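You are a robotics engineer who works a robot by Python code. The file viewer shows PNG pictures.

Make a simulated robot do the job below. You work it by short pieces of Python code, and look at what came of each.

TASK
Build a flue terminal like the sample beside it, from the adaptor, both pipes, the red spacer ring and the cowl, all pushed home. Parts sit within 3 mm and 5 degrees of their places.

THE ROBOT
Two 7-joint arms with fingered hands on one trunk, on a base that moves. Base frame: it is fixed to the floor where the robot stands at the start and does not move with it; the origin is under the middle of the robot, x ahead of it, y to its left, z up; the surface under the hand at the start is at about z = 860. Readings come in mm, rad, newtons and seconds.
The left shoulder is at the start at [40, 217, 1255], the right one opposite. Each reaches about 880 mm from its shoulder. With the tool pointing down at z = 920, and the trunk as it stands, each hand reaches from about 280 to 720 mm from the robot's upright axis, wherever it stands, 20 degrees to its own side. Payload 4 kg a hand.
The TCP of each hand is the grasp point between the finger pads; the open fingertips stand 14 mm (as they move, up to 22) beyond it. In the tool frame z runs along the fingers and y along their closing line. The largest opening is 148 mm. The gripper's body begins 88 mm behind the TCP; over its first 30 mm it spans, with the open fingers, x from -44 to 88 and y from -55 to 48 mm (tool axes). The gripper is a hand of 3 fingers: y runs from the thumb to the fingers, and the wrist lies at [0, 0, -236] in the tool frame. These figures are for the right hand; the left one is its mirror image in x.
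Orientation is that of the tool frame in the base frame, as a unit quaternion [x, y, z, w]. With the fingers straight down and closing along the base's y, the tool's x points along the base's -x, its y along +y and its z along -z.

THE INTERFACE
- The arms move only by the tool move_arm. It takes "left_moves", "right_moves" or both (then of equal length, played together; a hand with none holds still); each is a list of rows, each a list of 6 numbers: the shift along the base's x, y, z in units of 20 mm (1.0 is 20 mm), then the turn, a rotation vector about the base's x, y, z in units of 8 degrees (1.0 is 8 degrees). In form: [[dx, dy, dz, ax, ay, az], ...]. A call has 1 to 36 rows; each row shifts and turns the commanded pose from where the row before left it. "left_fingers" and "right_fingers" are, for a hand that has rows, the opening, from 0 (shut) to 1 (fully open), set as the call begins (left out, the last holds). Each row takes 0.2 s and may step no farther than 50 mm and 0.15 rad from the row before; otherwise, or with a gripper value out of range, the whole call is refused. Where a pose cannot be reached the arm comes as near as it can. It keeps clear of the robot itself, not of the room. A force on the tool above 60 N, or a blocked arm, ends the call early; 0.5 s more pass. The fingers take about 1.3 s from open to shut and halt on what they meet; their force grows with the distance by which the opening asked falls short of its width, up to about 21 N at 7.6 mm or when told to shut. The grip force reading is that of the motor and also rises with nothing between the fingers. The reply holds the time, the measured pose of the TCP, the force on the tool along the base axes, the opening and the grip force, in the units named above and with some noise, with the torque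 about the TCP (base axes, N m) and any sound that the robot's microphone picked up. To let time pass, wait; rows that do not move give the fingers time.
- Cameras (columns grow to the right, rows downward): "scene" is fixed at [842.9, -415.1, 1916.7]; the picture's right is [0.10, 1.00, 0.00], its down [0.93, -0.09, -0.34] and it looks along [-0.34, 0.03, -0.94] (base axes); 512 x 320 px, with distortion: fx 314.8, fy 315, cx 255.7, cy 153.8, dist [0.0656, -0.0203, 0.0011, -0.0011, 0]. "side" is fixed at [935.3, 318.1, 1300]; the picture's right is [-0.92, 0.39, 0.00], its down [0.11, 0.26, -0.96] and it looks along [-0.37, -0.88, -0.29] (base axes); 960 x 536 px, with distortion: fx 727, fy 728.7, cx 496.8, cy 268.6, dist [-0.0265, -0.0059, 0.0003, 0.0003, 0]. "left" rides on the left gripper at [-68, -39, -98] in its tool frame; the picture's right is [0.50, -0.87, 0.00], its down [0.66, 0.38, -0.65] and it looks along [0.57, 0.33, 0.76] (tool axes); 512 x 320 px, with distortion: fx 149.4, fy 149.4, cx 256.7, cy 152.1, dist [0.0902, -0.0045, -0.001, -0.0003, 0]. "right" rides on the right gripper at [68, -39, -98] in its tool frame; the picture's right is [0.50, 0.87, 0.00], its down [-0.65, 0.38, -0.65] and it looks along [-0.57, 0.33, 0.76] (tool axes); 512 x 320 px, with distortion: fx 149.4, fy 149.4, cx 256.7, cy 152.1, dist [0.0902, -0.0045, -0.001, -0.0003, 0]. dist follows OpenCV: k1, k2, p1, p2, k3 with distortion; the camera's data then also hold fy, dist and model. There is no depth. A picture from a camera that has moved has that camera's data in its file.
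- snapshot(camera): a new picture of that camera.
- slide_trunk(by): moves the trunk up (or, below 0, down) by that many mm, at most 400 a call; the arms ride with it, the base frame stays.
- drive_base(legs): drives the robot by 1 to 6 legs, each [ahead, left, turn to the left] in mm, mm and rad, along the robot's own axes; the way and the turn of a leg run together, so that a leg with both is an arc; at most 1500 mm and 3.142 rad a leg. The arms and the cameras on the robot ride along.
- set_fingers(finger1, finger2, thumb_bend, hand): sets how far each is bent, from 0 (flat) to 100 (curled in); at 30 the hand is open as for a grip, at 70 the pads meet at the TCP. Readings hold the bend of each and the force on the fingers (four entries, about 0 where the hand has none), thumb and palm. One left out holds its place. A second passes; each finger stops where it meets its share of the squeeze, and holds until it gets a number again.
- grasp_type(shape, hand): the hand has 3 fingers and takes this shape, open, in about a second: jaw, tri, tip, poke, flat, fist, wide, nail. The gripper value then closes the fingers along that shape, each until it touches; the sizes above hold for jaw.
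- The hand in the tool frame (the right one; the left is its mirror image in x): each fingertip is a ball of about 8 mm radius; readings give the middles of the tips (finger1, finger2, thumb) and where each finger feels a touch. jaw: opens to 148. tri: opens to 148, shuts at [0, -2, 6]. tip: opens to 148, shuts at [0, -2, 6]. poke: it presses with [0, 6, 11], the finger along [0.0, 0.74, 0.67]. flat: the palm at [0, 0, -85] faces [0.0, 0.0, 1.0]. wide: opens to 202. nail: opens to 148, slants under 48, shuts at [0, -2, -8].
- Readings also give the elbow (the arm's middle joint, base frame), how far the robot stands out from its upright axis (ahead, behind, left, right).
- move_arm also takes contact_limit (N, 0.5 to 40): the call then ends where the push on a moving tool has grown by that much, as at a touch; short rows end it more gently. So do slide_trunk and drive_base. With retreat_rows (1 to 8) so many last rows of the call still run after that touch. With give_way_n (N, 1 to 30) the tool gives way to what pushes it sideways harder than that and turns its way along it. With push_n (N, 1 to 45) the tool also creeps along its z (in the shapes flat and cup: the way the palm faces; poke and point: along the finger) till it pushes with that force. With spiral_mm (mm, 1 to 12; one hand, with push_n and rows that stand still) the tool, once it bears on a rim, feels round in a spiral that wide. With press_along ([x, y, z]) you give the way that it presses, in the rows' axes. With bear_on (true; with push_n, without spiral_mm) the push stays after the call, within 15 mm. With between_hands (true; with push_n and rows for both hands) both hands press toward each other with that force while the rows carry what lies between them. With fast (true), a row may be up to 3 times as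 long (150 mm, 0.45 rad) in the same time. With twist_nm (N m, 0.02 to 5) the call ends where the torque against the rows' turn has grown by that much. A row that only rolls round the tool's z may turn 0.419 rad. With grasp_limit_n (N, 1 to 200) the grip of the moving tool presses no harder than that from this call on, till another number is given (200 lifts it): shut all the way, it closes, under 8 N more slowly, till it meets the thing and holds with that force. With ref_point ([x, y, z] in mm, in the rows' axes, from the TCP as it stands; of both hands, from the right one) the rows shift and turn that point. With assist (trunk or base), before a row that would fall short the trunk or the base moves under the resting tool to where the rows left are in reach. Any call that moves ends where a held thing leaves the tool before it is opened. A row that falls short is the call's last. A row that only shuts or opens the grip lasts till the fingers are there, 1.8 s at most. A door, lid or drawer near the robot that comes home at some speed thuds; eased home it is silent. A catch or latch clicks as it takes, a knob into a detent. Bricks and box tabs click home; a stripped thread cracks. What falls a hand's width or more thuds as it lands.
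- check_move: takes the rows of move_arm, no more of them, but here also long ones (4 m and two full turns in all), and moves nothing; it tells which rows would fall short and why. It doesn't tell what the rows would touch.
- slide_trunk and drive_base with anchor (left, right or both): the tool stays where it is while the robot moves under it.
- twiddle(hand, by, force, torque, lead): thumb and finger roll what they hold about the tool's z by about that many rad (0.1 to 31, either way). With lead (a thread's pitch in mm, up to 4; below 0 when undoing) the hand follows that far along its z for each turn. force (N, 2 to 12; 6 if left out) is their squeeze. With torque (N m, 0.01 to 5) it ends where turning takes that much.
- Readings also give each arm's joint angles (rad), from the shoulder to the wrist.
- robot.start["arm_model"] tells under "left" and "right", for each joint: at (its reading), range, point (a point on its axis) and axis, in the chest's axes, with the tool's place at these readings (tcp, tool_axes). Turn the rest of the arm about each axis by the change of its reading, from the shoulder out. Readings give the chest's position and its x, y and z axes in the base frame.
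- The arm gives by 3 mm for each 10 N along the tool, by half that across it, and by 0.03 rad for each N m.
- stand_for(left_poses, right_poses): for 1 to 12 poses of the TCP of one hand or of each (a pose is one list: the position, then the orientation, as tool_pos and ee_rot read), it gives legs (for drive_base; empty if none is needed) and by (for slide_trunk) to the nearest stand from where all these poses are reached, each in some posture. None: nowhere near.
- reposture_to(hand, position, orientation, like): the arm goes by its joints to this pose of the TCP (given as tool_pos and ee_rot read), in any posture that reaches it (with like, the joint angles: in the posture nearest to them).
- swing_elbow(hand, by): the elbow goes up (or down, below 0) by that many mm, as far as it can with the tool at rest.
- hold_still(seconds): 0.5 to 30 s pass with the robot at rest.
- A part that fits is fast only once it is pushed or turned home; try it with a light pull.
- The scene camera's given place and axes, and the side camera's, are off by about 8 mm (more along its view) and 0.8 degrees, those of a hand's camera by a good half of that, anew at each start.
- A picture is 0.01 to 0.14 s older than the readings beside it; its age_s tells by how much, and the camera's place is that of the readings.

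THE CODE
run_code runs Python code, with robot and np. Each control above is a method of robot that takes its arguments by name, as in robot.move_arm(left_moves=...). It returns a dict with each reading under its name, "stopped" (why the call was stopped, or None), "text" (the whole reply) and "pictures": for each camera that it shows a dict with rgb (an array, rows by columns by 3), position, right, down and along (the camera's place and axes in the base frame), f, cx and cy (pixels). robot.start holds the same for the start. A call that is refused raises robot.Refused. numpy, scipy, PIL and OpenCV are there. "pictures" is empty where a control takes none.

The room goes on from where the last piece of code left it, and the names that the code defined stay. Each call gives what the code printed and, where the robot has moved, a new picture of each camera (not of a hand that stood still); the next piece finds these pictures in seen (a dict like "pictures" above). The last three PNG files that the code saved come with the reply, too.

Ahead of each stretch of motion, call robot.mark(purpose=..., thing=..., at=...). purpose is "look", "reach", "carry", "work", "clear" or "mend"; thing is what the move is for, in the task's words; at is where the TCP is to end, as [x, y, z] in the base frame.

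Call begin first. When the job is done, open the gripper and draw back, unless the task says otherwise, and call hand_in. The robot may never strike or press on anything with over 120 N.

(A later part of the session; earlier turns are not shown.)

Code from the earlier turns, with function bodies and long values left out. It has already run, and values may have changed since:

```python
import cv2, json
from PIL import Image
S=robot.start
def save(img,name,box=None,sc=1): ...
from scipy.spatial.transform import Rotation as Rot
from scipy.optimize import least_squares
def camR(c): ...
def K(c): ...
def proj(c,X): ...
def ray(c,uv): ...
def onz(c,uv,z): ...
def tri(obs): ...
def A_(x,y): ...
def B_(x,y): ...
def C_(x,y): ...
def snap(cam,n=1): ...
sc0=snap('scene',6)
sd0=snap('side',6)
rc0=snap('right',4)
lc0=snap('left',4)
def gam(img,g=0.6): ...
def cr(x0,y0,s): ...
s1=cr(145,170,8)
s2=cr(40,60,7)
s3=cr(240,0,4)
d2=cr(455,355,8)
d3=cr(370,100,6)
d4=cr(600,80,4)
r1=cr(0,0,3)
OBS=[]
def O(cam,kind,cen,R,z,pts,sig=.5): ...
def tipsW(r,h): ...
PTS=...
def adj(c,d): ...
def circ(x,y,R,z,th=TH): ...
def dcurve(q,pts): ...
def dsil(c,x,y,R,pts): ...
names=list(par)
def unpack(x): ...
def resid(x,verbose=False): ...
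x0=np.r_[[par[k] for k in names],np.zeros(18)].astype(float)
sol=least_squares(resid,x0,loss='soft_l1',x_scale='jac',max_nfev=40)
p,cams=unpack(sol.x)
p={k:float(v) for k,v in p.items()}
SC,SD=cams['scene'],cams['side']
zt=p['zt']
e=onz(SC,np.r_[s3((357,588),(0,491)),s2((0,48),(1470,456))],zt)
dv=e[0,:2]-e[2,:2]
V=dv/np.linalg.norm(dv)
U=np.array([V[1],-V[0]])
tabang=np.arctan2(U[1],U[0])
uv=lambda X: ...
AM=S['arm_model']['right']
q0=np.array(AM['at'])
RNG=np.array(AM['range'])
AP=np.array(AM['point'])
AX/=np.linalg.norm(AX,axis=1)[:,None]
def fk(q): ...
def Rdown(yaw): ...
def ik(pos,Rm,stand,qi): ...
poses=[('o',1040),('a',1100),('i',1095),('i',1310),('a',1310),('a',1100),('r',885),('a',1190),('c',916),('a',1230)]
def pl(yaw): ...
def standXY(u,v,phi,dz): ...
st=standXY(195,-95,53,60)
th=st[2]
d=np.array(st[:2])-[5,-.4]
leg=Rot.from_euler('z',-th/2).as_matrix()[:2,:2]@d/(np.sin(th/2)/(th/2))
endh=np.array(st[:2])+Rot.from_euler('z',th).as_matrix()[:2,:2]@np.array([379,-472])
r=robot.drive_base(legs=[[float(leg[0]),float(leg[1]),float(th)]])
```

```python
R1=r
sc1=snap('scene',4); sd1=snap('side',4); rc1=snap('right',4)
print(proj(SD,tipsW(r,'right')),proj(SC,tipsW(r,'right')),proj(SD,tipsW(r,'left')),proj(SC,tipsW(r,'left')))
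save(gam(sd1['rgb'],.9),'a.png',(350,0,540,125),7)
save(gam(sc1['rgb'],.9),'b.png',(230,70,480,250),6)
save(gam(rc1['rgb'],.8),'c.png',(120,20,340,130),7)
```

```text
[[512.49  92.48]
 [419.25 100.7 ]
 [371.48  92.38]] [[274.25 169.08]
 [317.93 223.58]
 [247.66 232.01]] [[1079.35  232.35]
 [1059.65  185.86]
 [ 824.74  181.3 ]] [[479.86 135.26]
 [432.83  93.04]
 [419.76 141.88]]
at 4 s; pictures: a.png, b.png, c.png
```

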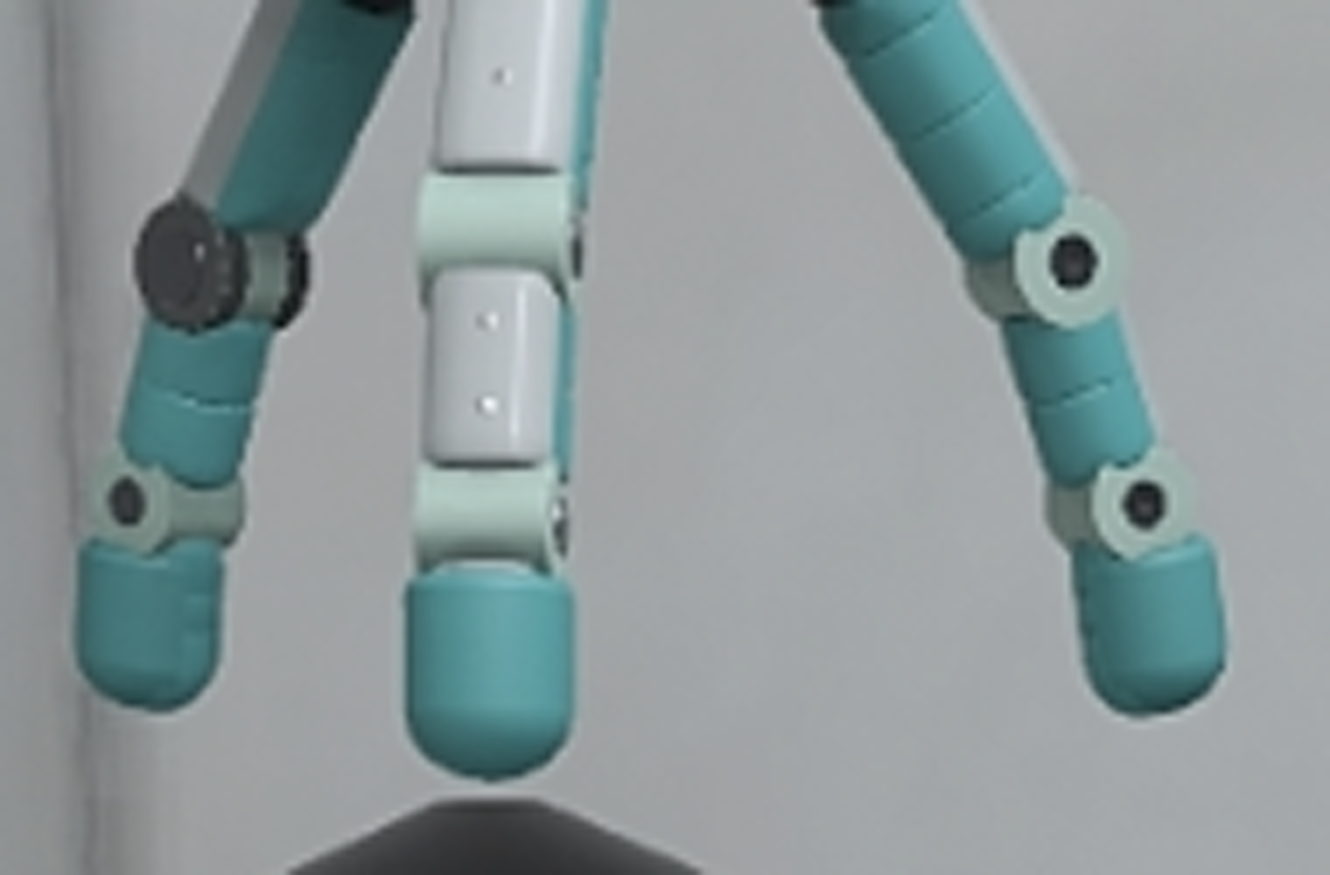

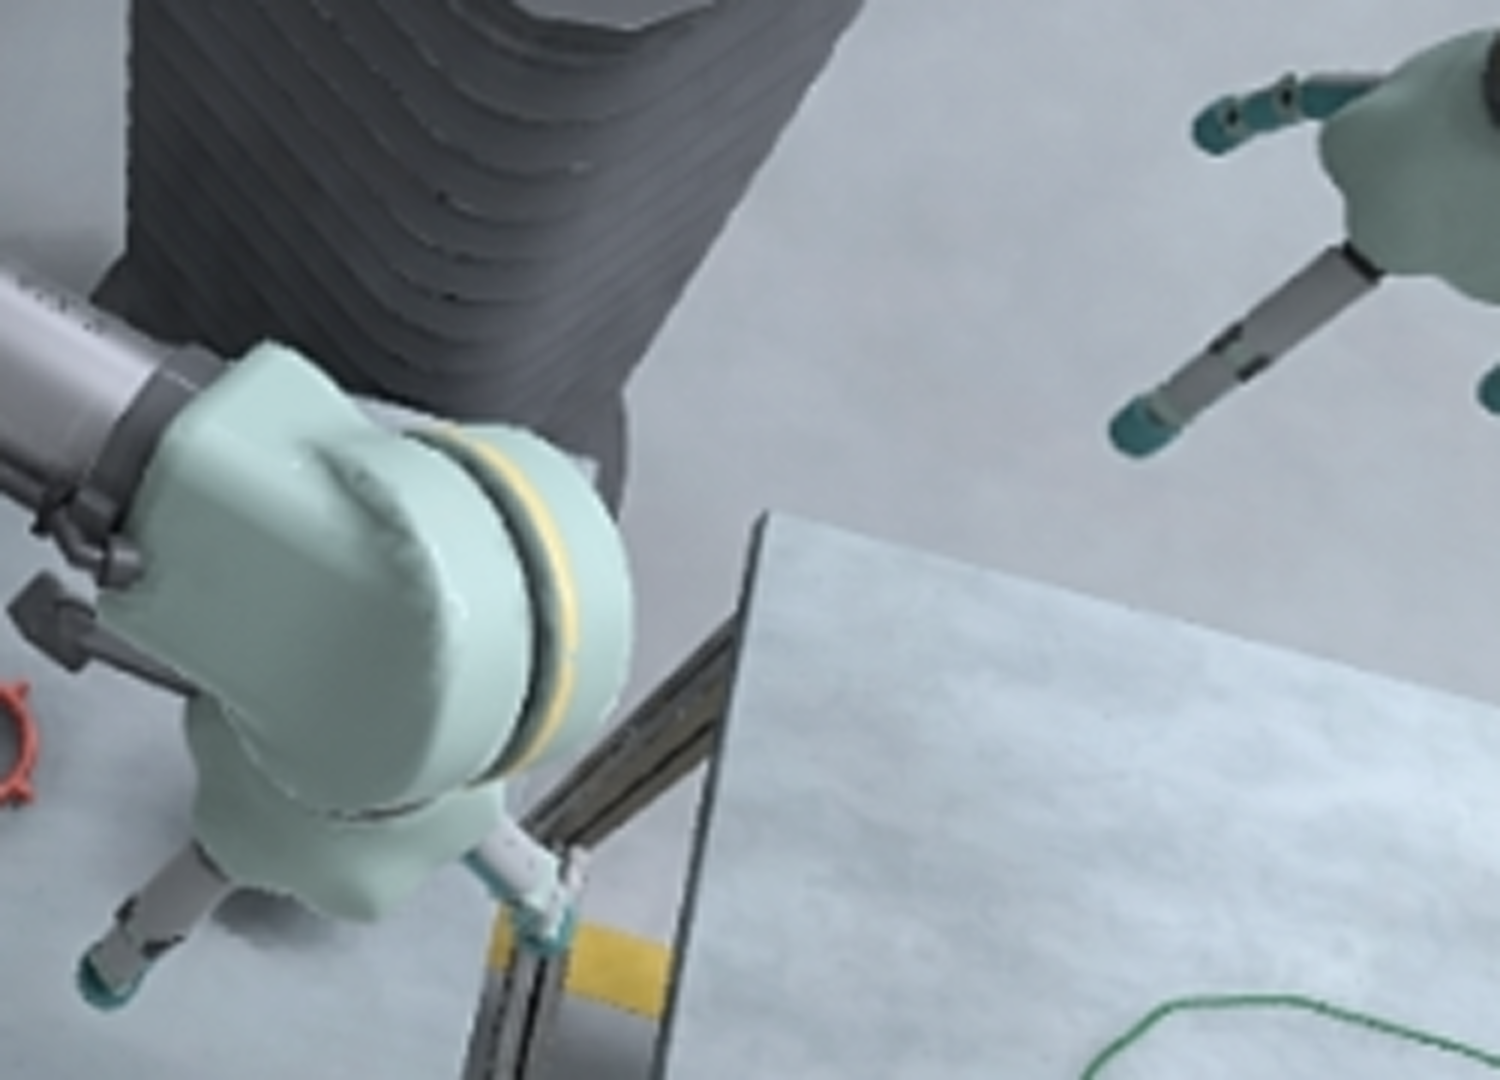

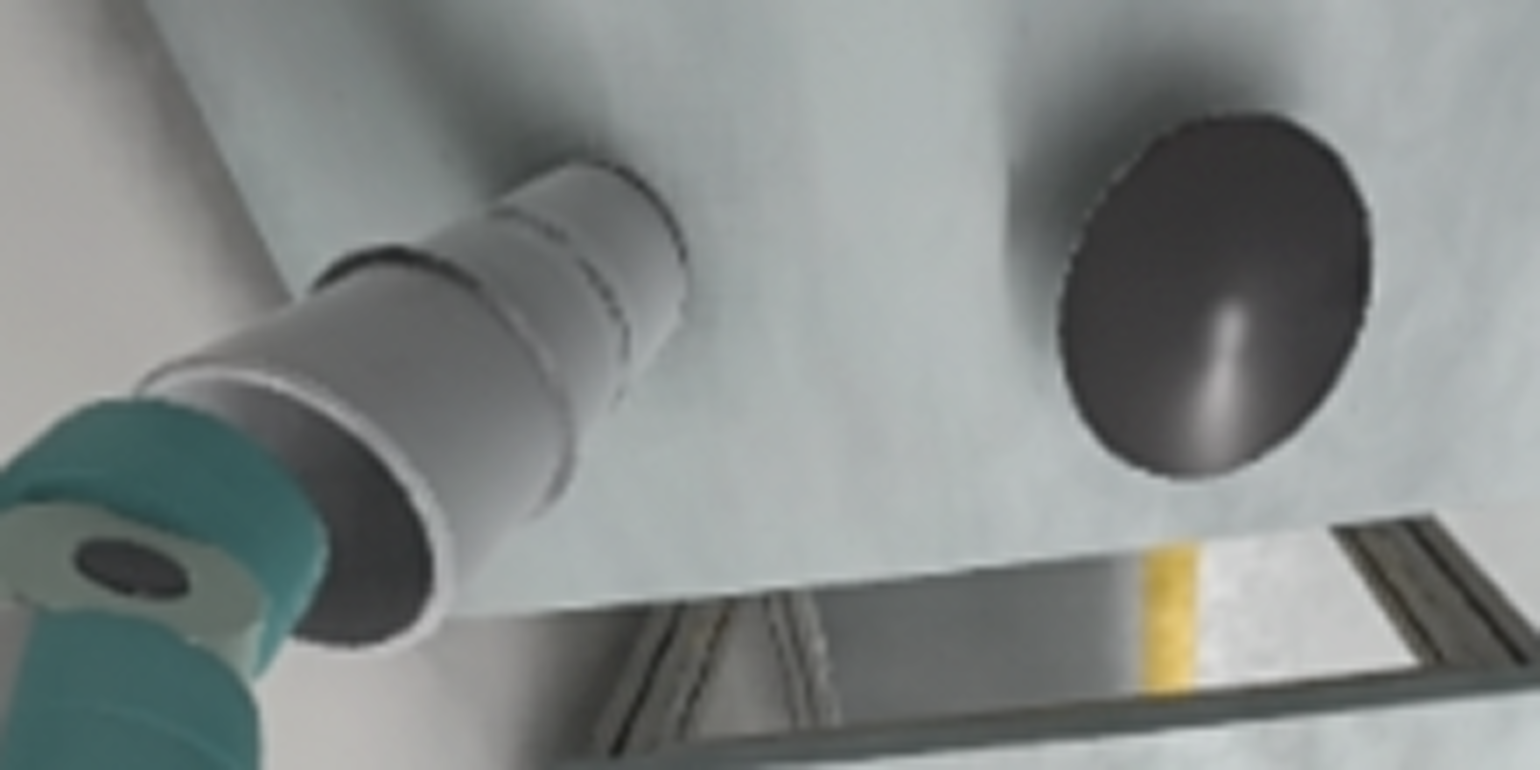

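```python
HV={'right':rc0,'h1':rc1}
def adjh(c,d):
    c=dict(c); R0=camR(c); c['position']=c['position']+d[:3]@R0
    c['right'],c['down'],c['along']=Rot.from_rotvec(np.radians(d[3:])).as_matrix()@R0; return c
def unpack(x):
    p=dict(zip(names,x)); n=len(names)
    cams={'scene':adj(sc0,x[n:n+6]),'side':adj(sd0,x[n+6:n+12])}
    for i,(k,c) in enumerate(HV.items()): cams[k]=adjh(adjh(c,x[n+12:n+18]),x[n+18+6*i:n+24+6*i])
    return p,cams
def resid(x,verbose=False):
    p,cams=unpack(x); out=[]
    for cam,kind,cen,R,z,pts,sig in OBS:
        c=cams[cam]; X,Y=p[cen+'x'],p[cen+'y']; Rv=eval(R,{},p)
        if kind=='cir': r=dcurve(proj(c,circ(X,Y,Rv,eval(z,{},p))),pts)
        elif kind=='sil': r=dsil(c,X,Y,Rv,pts)
        else:
            q=proj(c,circ(X,Y,Rv,p['zt']+p['hscr'],p[z]+np.arange(4)*np.pi/2))
            r=np.concatenate([pt-q[np.linalg.norm(q-pt,axis=1).argmin()] for pt in pts])
        if verbose and np.abs(r).max()>.8: print(cam,kind,cen,R,z,r)
        out.append(r/sig)
    for cam,X,uv_,sig in PTS:
        r=proj(cams[cam],X)[0]-uv_; out.append(r/sig)
        if verbose and np.abs(r).max()>1: print(cam,'tip',X,r)
    n=len(names)
    out.append(x[n:]/np.array([8,8,12,.8,.8,.8]*2+[4,4,4,.5,.5,.5]+[.7,.7,.7,.12,.12,.12]*len(HV)))
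    out.append((x[:n]-x0[:n])/30)
    out.append([(p['Ri']-30)/.3,(p['Ro']-50)/.4,(p['hf']-5)/2,(p['hscr']-p['hf']-1.5)/1])
    return np.concatenate(out)
xs=np.r_[sol.x[:len(names)+12],np.zeros(6)]
def solve():
    global xs,p,cams,SC,SD,zt,HC
    n=len(names); xi=np.r_[xs,np.zeros(n+18+6*len(HV)-len(xs))]
    s=least_squares(resid,xi,loss='soft_l1',x_scale='jac',max_nfev=25); xs=s.x
    p,cams=unpack(xs); p={k:float(v) for k,v in p.items()}; resid(xs,True); SC,SD,zt=cams['scene'],cams['side'],p['zt']; HC=xs[n+12:n+18]
    sdv=np.sqrt(np.diag(np.linalg.inv(s.jac.T@s.jac)))
    print(', '.join('%s %.1f(%.1f)'%(k,p[k],e) for k,e in zip(names,sdv))); print(xs[n:].reshape(-1,6))
def caps(r,h):  # visible cap centres: 1.5 mm outward, 1 mm further along
    t=np.array(r[h+'_fingertips']); t[:,:2]*=(1+1.5/np.linalg.norm(t[:,:2],axis=1))[:,None]; t[:,2]+=.5
    return t@Rot.from_quat(r[h+'_ee_rot']).as_matrix().T+r[h+'_tool_pos']
TL,TR=caps(S,'left'),caps(S,'right'); TL1,TR1=caps(R1,'left'),caps(R1,'right')
e1=cr(350,0,7); e2=cr(230,70,6); e3=cr(120,20,7)
PTS=[('side',TR[0],d4((479,220))[0],1.),('side',TR[1],d4((93,241))[0],1.),('side',TL[0],d4((1217,773))[0],2.5),('side',TL[2],d4((928,571))[0],2.5),
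('scene',TR[2],s2((1008,199))[0],.6),('scene',TR[1],s2((1368,354))[0],.6),('scene',TL[0],s3((682,519))[0],.8),('scene',TL[2],s3((461,431))[0],.8),
('side',TR1[0],e1((1155,717-59))[0],1.),('side',TR1[1],e1((491,780-64))[0],1.),('side',TR1[2],e1((148,713-56))[0],1.),
('scene',TR1[2],e2((108,980))[0],.6),('scene',TR1[1],e2((543,926))[0],.8),('scene',TL1[1],e2((1217,130))[0],.8),('scene',TL1[2],e2((1137,430))[0],.8)]
O('h1','cir','c','Rh','zt+hh',e3((1250,110),(1372,260),(1190,481),(1057,330),(1125,180),(1310,415)),.35)
O('h1','cir','i','Rii','zt+Li',e3((220,378),(432,570),(350,646),(370,450)),.4)
O('h1','sil','i','Ri',None,e3((200,351),(520,188),(500,556),(655,345)),.4)
O('h1','cir','i','Ri','zt+12',e3((610,168),(683,245)),.5)
solve()
STATE={'r':R1}
def cur():
    r=STATE['r']; return np.array(r['right_tool_pos']),Rot.from_quat(r['right_ee_rot'])
CMD={'p':np.array(R1['right_tool_pos']),'R':Rot.from_quat(R1['right_ee_rot'])}
from scipy.interpolate import PchipInterpolator
def path(way,Rend=None,step=35,rstep=.11,ease=True,p0=None,R0=None,n=None):
    p0=CMD['p'] if p0 is None else p0; R0=CMD['R'] if R0 is None else R0; Rend=R0 if Rend is None else Rend
    W=np.array([p0]+list(way),float); s=np.r_[0,np.cumsum(np.linalg.norm(np.diff(W,axis=0),axis=1)+1e-6)]
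    f=PchipInterpolator(s,W); ss=np.linspace(0,s[-1],400); Q=f(ss); al=np.r_[0,np.cumsum(np.linalg.norm(np.diff(Q,axis=0),axis=1)+1e-9)]
    rv=(Rend*R0.inv()).as_rotvec()
    if n is None: n=int(max(np.ceil(al[-1]/step),np.ceil(np.linalg.norm(rv)/rstep),1))+(2 if ease else 0)
    w=np.ones(n)
    if ease and n>=4: w[0]=.45;w[-1]=.35;w[-2]=.75;w[1]=min(w[1],.85)
    t=np.r_[0,np.cumsum(w)/w.sum()]
    Pp=np.c_[[np.interp(t*al[-1],al,Q[:,i]) for i in range(3)]].T
    return np.c_[np.diff(Pp,axis=0)/20,np.outer(np.diff(t),rv)/np.radians(8)].tolist()
def yawof(R): 
    M=R.as_matrix(); return np.degrees(np.arctan2(-M[0,1],M[1,1]))
print(yawof(CMD['R']))
for yaw in (-30,-10,10,33):
    rows=path([[560,-530,1210],[p['ox'],p['oy'],1110]],Rdown(yaw))+path([[p['ox'],p['oy'],1030]],Rdown(yaw),p0=np.array([p['ox'],p['oy'],1110]),R0=Rdown(yaw))
    print(yaw,len(rows),robot.check_move(right_moves=rows)['text'])
```

```text
side cir a Rf zt [ 0.19  0.32  0.91 -0.9 ]
scene cir r Rr zt+hr [ 0.56  0.4  -0.19  1.07]
right cir r Rr zt+hr [-0.03  1.98  0.25]
right sil i Ri None [-0.1  -0.51  0.   -0.83]
h1 cir c Rh zt+hh [ 0.29 -0.06  0.21  0.14 -1.09 -0.29]
side tip [ 522.87   13.67 1162.1 ] [1.32 2.95]
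side tip [ 451.18 -111.39 1162.53] [1.73 1.87]
scene tip [ 522.87   13.67 1162.1 ] [-1.12 -0.45]
zt 861.6(1.2), ax 729.0(1.0), ay -625.3(1.4), sx 590.4(1.2), sy -813.1(1.8), ix 842.9(0.7), iy -408.0(1.1), ox 387.9(1.3), oy -712.0(1.6), rx 588.3(0.9), ry -484.4(1.5), cx 642.6(0.7), cy -296.0(1.0), Rf 74.5(0.3), hf 4.7(0.8), Rs 55.7(0.5), hs 43.3(0.7), hred 35.0(0.6), Ris 35.6(0.5), his 38.3(0.8), Ri 29.8(0.2), Li 278.6(0.9), Rii 26.3(0.3), Ro 50.0(0.2), Lo 196.4(0.9), Rr 35.9(0.5), Rri 30.0(0.5), hr 22.4(0.7), Rh 55.8(0.3), hh 56.3(0.9), hh0 53.4(0.6), Rp 45.7(0.3), hp 19.1(0.7), Rc 34.8(0.4), Rb 33.6(0.6), hb 192.8(1.1), s_o 203.1(0.9), s_r 222.6(1.1), s_c 265.8(0.9), s_h 320.0(30.0), Rscr 66.3(0.5), tha 0.4(0.0), ths 1.9(0.0), hscr 6.6(0.7)
[[ -6.01  -4.75 -16.37   1.06   0.34   1.01]
 [  6.5    1.3    1.49   0.09  -0.14  -0.34]
 [  0.62  -3.19  -2.29   0.36  -0.15  -0.01]
 [  0.02  -0.12  -0.06  -0.02  -0.01  -0.01]
 [ -0.     0.04   0.     0.04  -0.     0.01]]
32.520378614438826
-30 22 right hand would fall short: row 15, 16, 17, 18, 19, 20, 21, 22 (row 15: joint 2, 5, 6 at its end (1 is at the shoulder); short by 20.0 mm and 0.035 rad; another posture of the arm reaches the last pose; with assist the robot looks for a place from which the rows are in reach)
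right fingertips at the last pose, as now bent (base frame): [[349.0, -642.0, 1023.0], [472.0, -713.0, 1023.0], [349.0, -784.0, 1023.0]]
-10 22 right hand would fall short: row 15, 16, 17, 18, 19, 20, 21, 22 (row 15: joint 2, 5, 6 at its end (1 is at the shoulder); short by 19.0 mm and 0.017 rad; another posture of the arm reaches the last pose; with assist the robot looks for a place from which the rows are in reach)
right fingertips at the last pose, as now bent (base frame): [[327.0, -660.0, 1023.0], [467.0, -685.0, 1023.0], [376.0, -794.0, 1023.0]]
10 22 right hand would fall short: row 15, 16, 17, 18, 19, 20, 21, 22 (row 15: joint 2, 5, 6 at its end (1 is at the shoulder); short by 19.0 mm and 0.017 rad; another posture of the arm reaches the last pose; with assist the robot looks for a place from which the rows are in reach)
right fingertips at the last pose, as now bent (base frame): [[313.0, -685.0, 1023.0], [453.0, -660.0, 1023.0], [404.0, -794.0, 1023.0]]
33 22 right hand would fall short: row 15, 16, 17, 18, 19, 20, 21, 22 (row 15: joint 2, 5, 6 at its end (1 is at the shoulder); short by 19.0 mm and 0.0 rad; another posture of the arm reaches the last pose; with assist the robot looks for a place from which the rows are in reach)
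right fingertips at the last pose, as now bent (base frame): [[308.0, -717.0, 1023.0], [427.0, -640.0, 1023.0], [435.0, -782.0, 1023.0]]
at 4 s; pictures: scene, side
```

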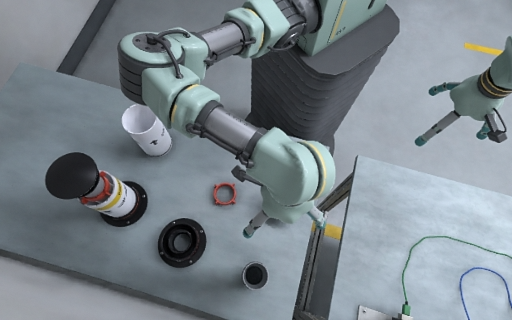

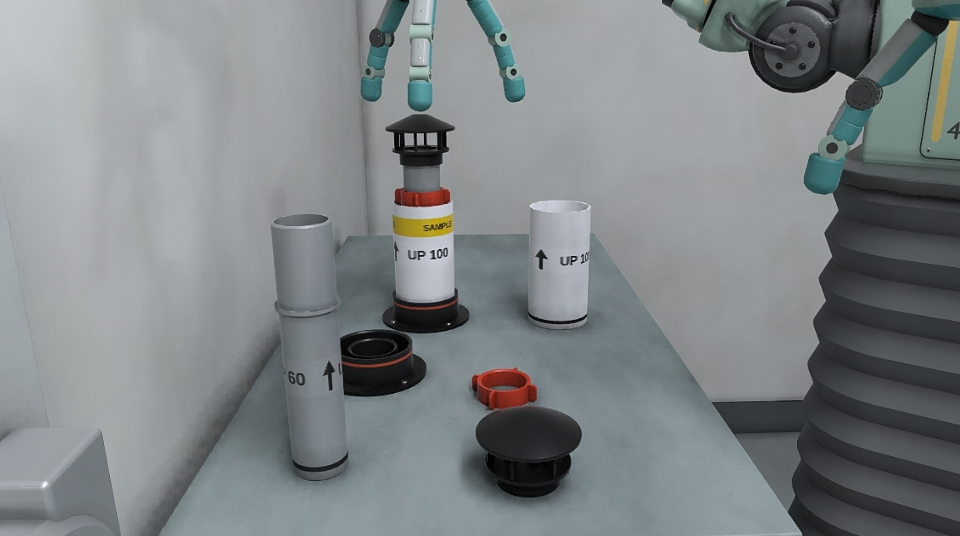

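```python
ST=(147.6,-156.5,0.569,1314.3)
q=np.array(R1['right_joint angles'])
pos=CMD['p'].copy(); Rm=CMD['R']
for row in path([[560,-530,1210],[p['ox'],p['oy'],1110]],Rdown(-10)):
    pos=pos+np.array(row[:3])*20; Rm=Rot.from_rotvec(np.array(row[3:])*np.radians(8))*Rm
    q,err,pts=ik(pos,Rm.as_matrix(),ST,q); print(pos.round(),'%.1f'%err,q,pts[3].round())
rng=np.random.default_rng(0); sols=[]
for i in range(40):
    qq,err,pts=ik([p['ox'],p['oy'],1035],Rdown(-10).as_matrix(),ST,rng.uniform(RNG[:,0],RNG[:,1]))
    if err<1: sols.append(np.r_[qq,pts[3]])
for s in sorted(sols,key=lambda s:s[0]): print(s[:7],s[7:].round())
```

```text
[ 709. -360. 1264.] 0.0 [-0.19  2.01  0.36  1.78 -1.77  1.99  1.28] [ 517. -561. 1472.]
[ 691. -381. 1259.] 0.0 [-0.04  1.94  0.26  1.85 -1.84  2.05  1.3 ] [ 503. -584. 1455.]
[ 669. -406. 1252.] 0.0 [ 0.22  1.89  0.05  1.92 -1.91  2.13  1.31] [ 482. -607. 1436.]
[ 648. -431. 1245.] 0.0 [ 0.5   1.92 -0.24  1.99 -1.89  2.1   1.33] [ 453. -626. 1433.]
[ 626. -456. 1237.] 0.0 [ 0.7   1.99 -0.47  2.04 -1.85  2.03  1.36] [ 419. -640. 1437.]
[ 605. -480. 1229.] 0.0 [ 0.83  2.07 -0.65  2.09 -1.81  1.97  1.37] [ 384. -650. 1440.]
[ 583. -504. 1220.] 0.0 [ 0.94  2.15 -0.79  2.13 -1.79  1.92  1.36] [ 350. -657. 1441.]
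[ 562. -528. 1211.] 0.0 [ 1.01  2.23 -0.91  2.16 -1.79  1.88  1.35] [ 316. -662. 1440.]
[ 540. -552. 1201.] 0.0 [ 1.08  2.31 -1.02  2.17 -1.79  1.85  1.33] [ 283. -663. 1438.]
[ 518. -575. 1190.] 0.0 [ 1.13  2.39 -1.12  2.18 -1.8   1.82  1.3 ] [ 253. -662. 1434.]
[ 497. -599. 1179.] 0.0 [ 1.17  2.46 -1.21  2.17 -1.82  1.79  1.27] [ 224. -660. 1429.]
[ 475. -621. 1166.] 0.0 [ 1.26  2.52 -1.28  2.16 -1.88  1.83  1.21] [ 199. -660. 1409.]
[ 454. -644. 1153.] 0.0 [ 1.6   2.52 -1.31  2.13 -2.28  2.3   0.96] [ 185. -668. 1316.]
[ 433. -666. 1140.] 7.3 [ 1.83  2.52 -1.31  2.08 -2.8   2.81  0.51] [ 192. -664. 1252.]
[ 411. -688. 1126.] 28.2 [ 1.81  2.52 -1.34  1.99 -2.81  2.78  0.49] [ 191. -665. 1255.]
[ 395. -705. 1115.] 42.4 [ 1.8   2.52 -1.37  1.9  -2.81  2.74  0.48] [ 191. -665. 1257.]
[ 388. -712. 1110.] 48.4 [ 1.8   2.52 -1.38  1.86 -2.81  2.72  0.47] [ 191. -665. 1257.]
[-1.1   0.41  1.64  1.99  2.32 -2.59 -0.59] [ 144. -620. 1171.]
[-0.21  2.15 -1.99  1.99 -1.8  -0.7   2.72] [ 486. -574. 1493.]
[ 0.27  2.3  -2.06  1.99 -2.72 -0.35 -2.95] [ 386. -602. 1527.]
[ 0.3   2.31 -2.06  1.99 -2.81 -0.34 -2.87] [ 379. -604. 1528.]
[ 0.34  2.32 -2.06  1.99  0.01  0.33  0.24] [ 369. -606. 1528.]
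[ 0.6   2.42 -2.04  1.99 -0.87  0.44  0.99] [ 301. -622. 1520.]
[ 0.65  0.93  2.03  1.99  0.04 -2.81 -2.53] [ 552. -519. 1152.]
[ 0.72  2.47 -2.02  1.99 -1.14  0.56  1.16] [ 269. -628. 1509.]
[ 0.82  0.98  2.    1.99  0.88  2.48 -1.66] [ 569. -518. 1183.]
[ 0.85  2.52 -1.99  1.99 -1.35  0.71  1.25] [ 235. -634. 1491.]
[ 0.85  2.52 -1.99  1.99  2.15 -0.71 -1.52] [ 235. -634. 1491.]
[ 0.89  0.99  1.98  1.99 -0.42 -2.37 -2.95] [ 575. -518. 1197.]
[ 0.92  1.    1.97  1.99  0.95  2.34 -1.58] [ 577. -519. 1202.]
[ 1.06  1.03  1.93  1.99  1.01  2.17 -1.49] [ 586. -519. 1228.]
[ 1.15  1.05  1.9   1.99  1.04  2.08 -1.45] [ 589. -520. 1244.]
[ 1.26  1.06  1.86  1.99  1.06  1.98 -1.4 ] [ 592. -522. 1262.]
[ 1.43  1.08  1.79  1.99 -0.9  -1.83  2.95] [ 594. -525. 1290.]
[ 1.43  1.08  1.79  1.99 -0.9  -1.83  2.95] [ 594. -525. 1290.]
[ 1.43  1.08  1.79  1.99 -0.9  -1.83  2.95] [ 594. -525. 1290.]
[ 1.6   1.1   1.71  1.99  1.11  1.69 -1.29] [ 593. -528. 1317.]
[ 2.23  1.1   1.42  1.99 -1.33 -1.24  2.72] [ 566. -545. 1406.]
[ 2.5   1.07  1.3   1.99 -1.49 -1.03  2.68] [ 542. -555. 1442.]
[ 2.69  1.04  1.23  1.99  1.07  0.89 -0.93] [ 520. -563. 1466.]
[ 2.73  1.03  1.22  1.99 -1.63 -0.86  2.68] [ 516. -564. 1470.]
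at 4 s; pictures: none, as the robot has not moved
```

```python
def chk(segs,show=True):
    # segs: list of (waypoints, yaw or Rot); long rows allowed
    p0,R0=CMD['p'],CMD['R']; rows=[]
    for way,R in segs:
        R=Rdown(R) if np.isscalar(R) else R
        rows+=path(way,R,step=70,rstep=.4,ease=False,p0=p0,R0=R0); p0=np.array(way[-1],float); R0=R
    r=robot.check_move(right_moves=rows); t=r['text'].split('\nright fingertips')[0]
    if show: print(len(rows),t)
    return r
ox,oy,ax,ay=p['ox'],p['oy'],p['ax'],p['ay']
for way in ([[640,-450,1130],[500,-610,1095],[ox,oy,1090]],[[680,-420,1080],[550,-550,1050],[440,-620,1092],[ox,oy,1092]],[[700,-560,1150],[520,-640,1100],[ox,oy,1090]],[[720,-600,1266],[520,-680,1260],[ox,oy,1100]]):
    r=chk([(way,0),([[ox,oy,1030]],0)])
print(r.keys())
```

```text
9 every row is in reach
11 every row is in reach
10 every row is in reach
12 right hand would fall short: row 10, 11, 12 (row 10: joint 2, 5, 6 at its end (1 is at the shoulder); short by 66.0 mm and 0.052 rad; another posture of the arm reaches the last pose; with assist the robot looks for a place from which the rows are in reach)
dict_keys(['stopped', 'text', 'right hand would fall short', 'right fingertips at the last pose, as now bent (base frame)', 'pictures'])
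at 4 s; pictures: scene, side
```

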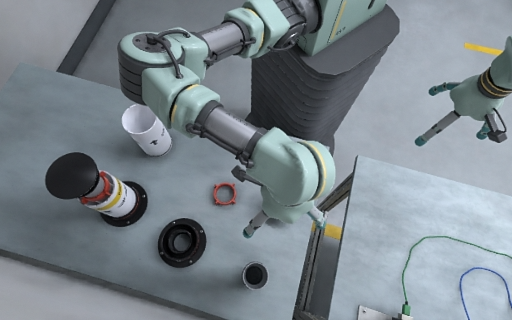

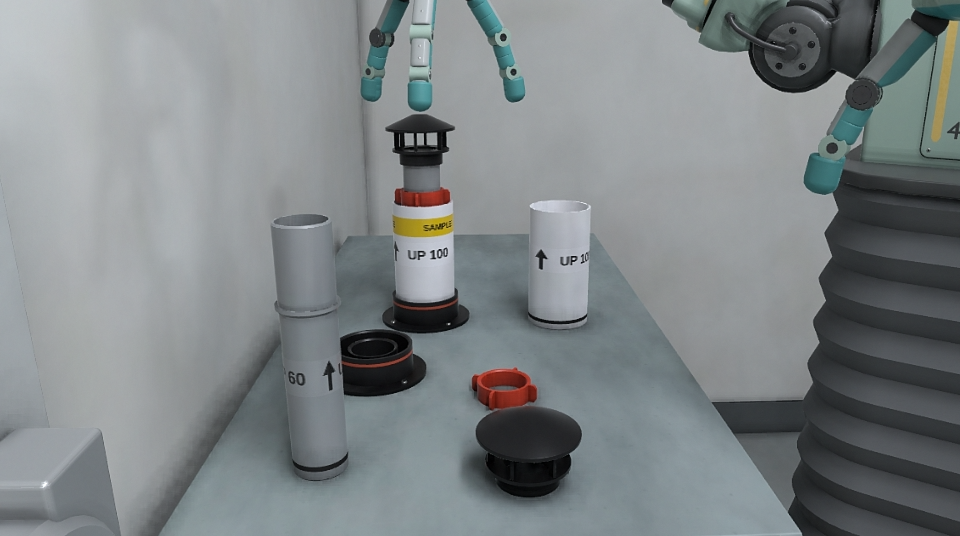

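```python
def azim(c,cen,R,pt):
    d=ray(c,pt)[0]; o=c['position']; w=o[:2]-cen; a=d[:2]@d[:2]; b=2*w@d[:2]; cc=w@w-R*R
    t=(-b-np.sqrt(b*b-4*a*cc))/(2*a); X=o+t*d; return np.degrees(np.arctan2(X[1]-cen[1],X[0]-cen[0])),X[2]-zt
print('arrow sample',azim(SD,np.array([p['sx'],p['sy']]),50,d3((155,900))),'free',azim(SD,np.array([ox,oy]),50,d3((1028,950))))
print('U sample',azim(SD,np.array([p['sx'],p['sy']]),50,d3((252,930))),'free',azim(SD,np.array([ox,oy]),50,d3((1166,968))))
print('lug sample',azim(SD,np.array([p['sx'],p['sy']]),46,d3((279,600))),'free',azim(SD,np.array([p['rx'],p['ry']]),46,d2((285,370))))
L=onz(SC,s1((563,120),(712,114),(718,265),(568,268)),zt+20); print(np.degrees(np.arctan2(L[:,1]-p['ry'],L[:,0]-p['rx'])),np.linalg.norm(L[:,:2]-[p['rx'],p['ry']],axis=1))
ix,iy=p['ix'],p['iy']
way=[[630,-460,1135],[500,-605,1097],[ox,oy,1090]]
rows=path(way,Rdown(5))+path([[ox,oy,1025]],Rdown(5),p0=np.array(way[-1]),R0=Rdown(5))
print(len(rows),robot.check_move(right_moves=rows)['text'])
r=chk([(way,5),([[ox,oy,1025]],5),([[ox,oy,1060],[550,-590,1090],[ax,ay,1090]],-17),([[ax,ay,1030]],-17),([[ax,ay,1100],[760,-540,1170],[ix,iy,1175]],0),([[ix,iy,1090]],0),([[ix,iy,1200],[800,-490,1305],[ax,ay,1305]],0),([[ax,ay,1095]],0)])
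```

```text
arrow sample (np.float64(4.508441899116456), np.float64(125.32578494728375)) free (np.float64(27.139093259081687), np.float64(118.72493379634284))
U sample (np.float64(49.458571075352594), np.float64(123.5773164100209)) free (np.float64(71.65688366339761), np.float64(116.91521238348196))
lug sample (np.float64(60.74774152235131), np.float64(213.26480581748922)) free (np.float64(44.86436937575741), np.float64(13.889537480592821))
[-135.15  133.28   40.99  -44.96] [43.8  42.22 45.49 43.59]
22 every row is in reach
right fingertips at the last pose, as now bent (base frame): [[316.0, -678.0, 1018.0], [458.0, -666.0, 1018.0], [397.0, -794.0, 1018.0]]
34 every row is in reach
at 4 s; pictures: scene, side
```

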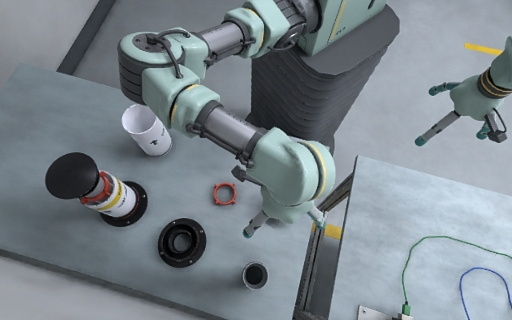

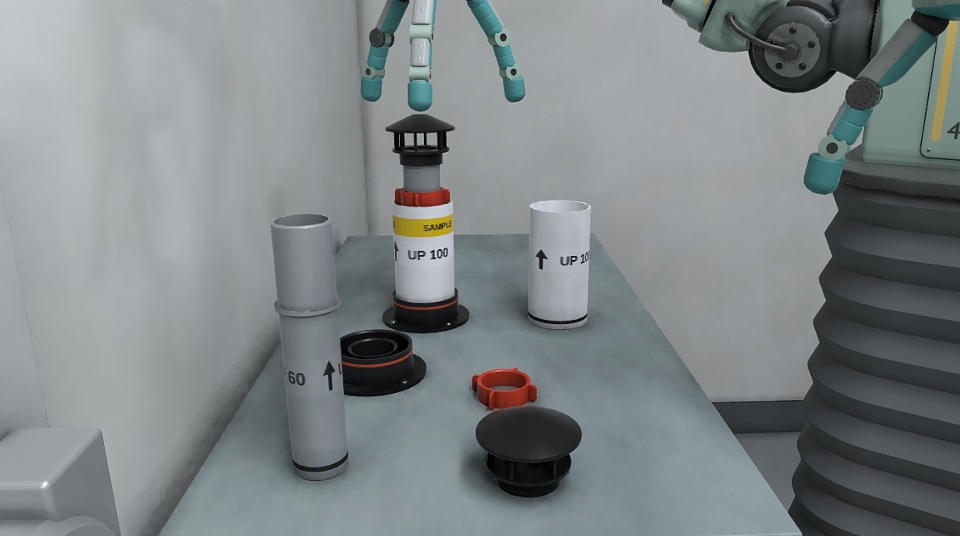

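```python
def brief(r):
    R=Rot.from_quat(r['right_ee_rot']); zax=R.as_matrix()[:,2]
    print('stopped',r['stopped'],'| t',r['time'],'pos',r['right_tool_pos'],'yaw %.1f'%yawof(R),'ztilt(mrad)',(zax[:2]*1000).round(1),'F',r['right_ft_force'],'M',r['right_moment'],'gap',r['right_finger_gap'],'gripF',r['right_finger_force'])
    print('   q',r['right_joint angles'],'elbow',r['right_elbow'],'chest',r['chest position'],'ff',r['right_finger forces'],'tips',r['right_fingertips'])
    known=('time','left_','right_tool','right_ee','right_ft_force:','right_moment','right_finger_','right_shape','right_bend','right_finger forces','right_fingertips','right_joint','right_elbow','trunk travel','robot x','stands out','chest')
    for l in r['text'].split('\n'):
        if not l.startswith(known): print('   >>',l)
def mv(rows,**kw):
    r=robot.move_arm(right_moves=rows,**kw); STATE['r']=r
    for row in rows:
        CMD['p']=CMD['p']+np.array(row[:3])*20; CMD['R']=Rot.from_rotvec(np.array(row[3:])*np.radians(8))*CMD['R']
    if r['stopped'] or 'push_n' in kw or 'give_way_n' in kw:
        CMD['p']=np.array(r['right_tool_pos'])
    brief(r); return r
robot.mark(purpose='reach',thing='white outer pipe',at=[ox,oy,1025.])
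r=mv(path(way,Rdown(5)),right_fingers=1.0); R2=r
```

```text
stopped None | t 9.1 pos [390.4, -713.0, 1087.2] yaw 5.0 ztilt(mrad) [-4.1  1.8] F [-0.3, -0.5, 0.2] M [0.01, 0.01, 0.02] gap 147.8 gripF 0.0
   q [0.581, 2.566, -1.937, 2.002, -0.909, 0.628, 0.667] elbow [274.0, -599.5, 1551.7] chest [149.5, -159.5, 1315.1] ff [0.1, 0.1, 0.0, 0.0, 0.1, 0.0] tips [[71.4, 40.8, 5.5], [-70.6, 40.8, 6.0], [0.1, -81.9, 5.8]]
   >> right joints allow a turn about the tool's z of: [4.363, -3.665]
at 9 s; pictures: scene, right, left, side
```

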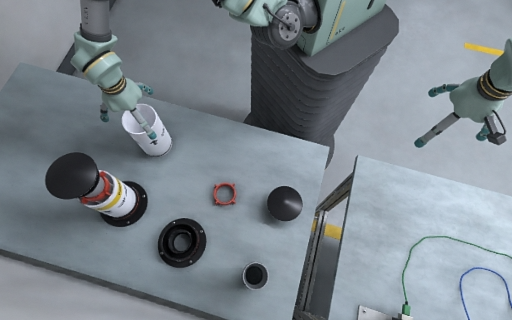

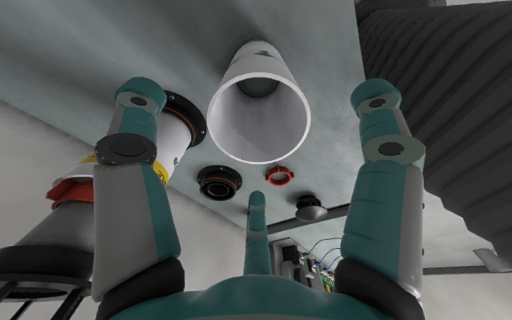

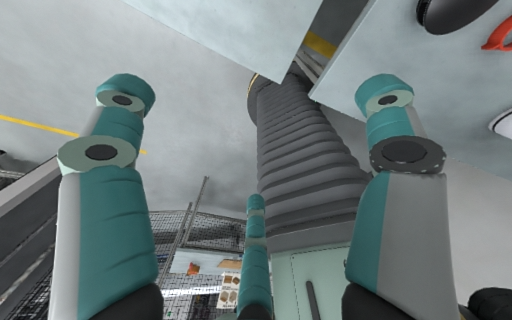

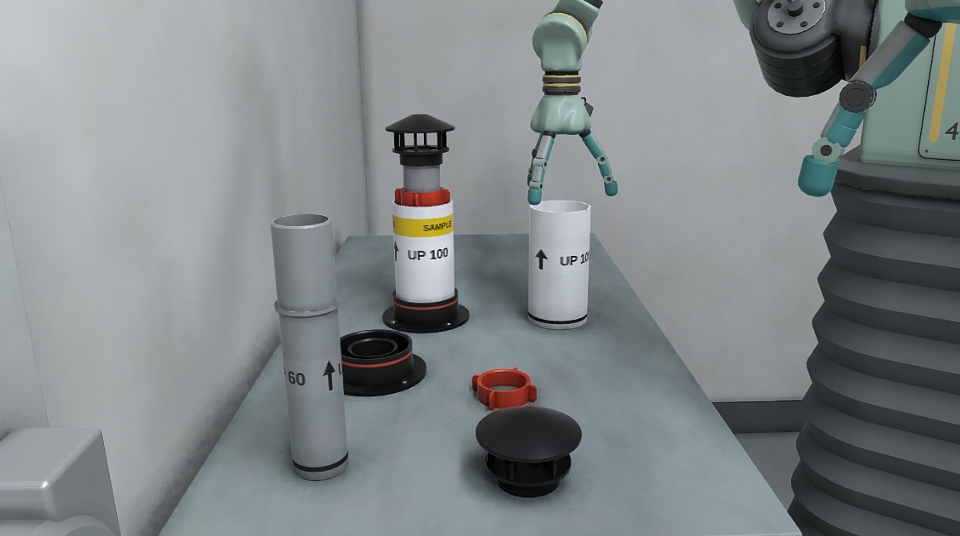

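```python
rc2=snap('right',4); sd2=snap('side',3); sc2=snap('scene',3)
def overlay(c,curves,name,box,s,g=.8,img=None,pts=()):
    im=gam(c['rgb'] if img is None else img,g); x0,y0,x1,y1=box
    im=cv2.resize(im[y0:y1,x0:x1],None,fx=s,fy=s,interpolation=cv2.INTER_CUBIC).copy()
    for X in curves:
        q=(proj(c,X)-[x0,y0]+.5)*s-.5
        for a in q[::2]:
            if np.all(np.abs(a)<1e4): cv2.circle(im,(int(round(a[0])),int(round(a[1]))),1,(0,255,0),-1)
    for a in pts:
        a=(np.array(a)-[x0,y0]+.5)*s-.5; cv2.circle(im,(int(round(a[0])),int(round(a[1]))),2,(255,0,255),-1)
    Image.fromarray(im).save(name)
def model():
    return [circ(p['ox'],p['oy'],50,zt+p['Lo']),circ(p['ox'],p['oy'],50,zt),circ(p['ax'],p['ay'],p['Rf'],zt+2),circ(p['ax'],p['ay'],p['Rs'],zt+p['hs']),circ(p['rx'],p['ry'],p['Rr'],zt+p['hr']),circ(p['cx'],p['cy'],p['Rh'],zt+p['hh']),circ(p['sx'],p['sy'],p['Rf'],zt+2)]
overlay(adjh(rc2,HC),model(),'a.png',(150,30,340,230),7)
save(gam(sd2['rgb'],.9),'b.png',(510,90,640,230),8)
print(proj(SD,caps(R2,'right')),proj(SC,caps(R2,'right')), rc2['position'],R2['pictures']['right']['position'])
```

```text
Traceback (most recent call last):
  File "code16", line 17, in <module>
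    print(proj(SD,caps(R2,'right')),proj(SC,caps(R2,'right')), rc2['position'],R2['pictures']['right']['position'])
                                                                               ~~~~~~~~~~~~~~^^^^^^^^^
KeyError: 'right'
at 9 s; pictures: a.png, b.png
```

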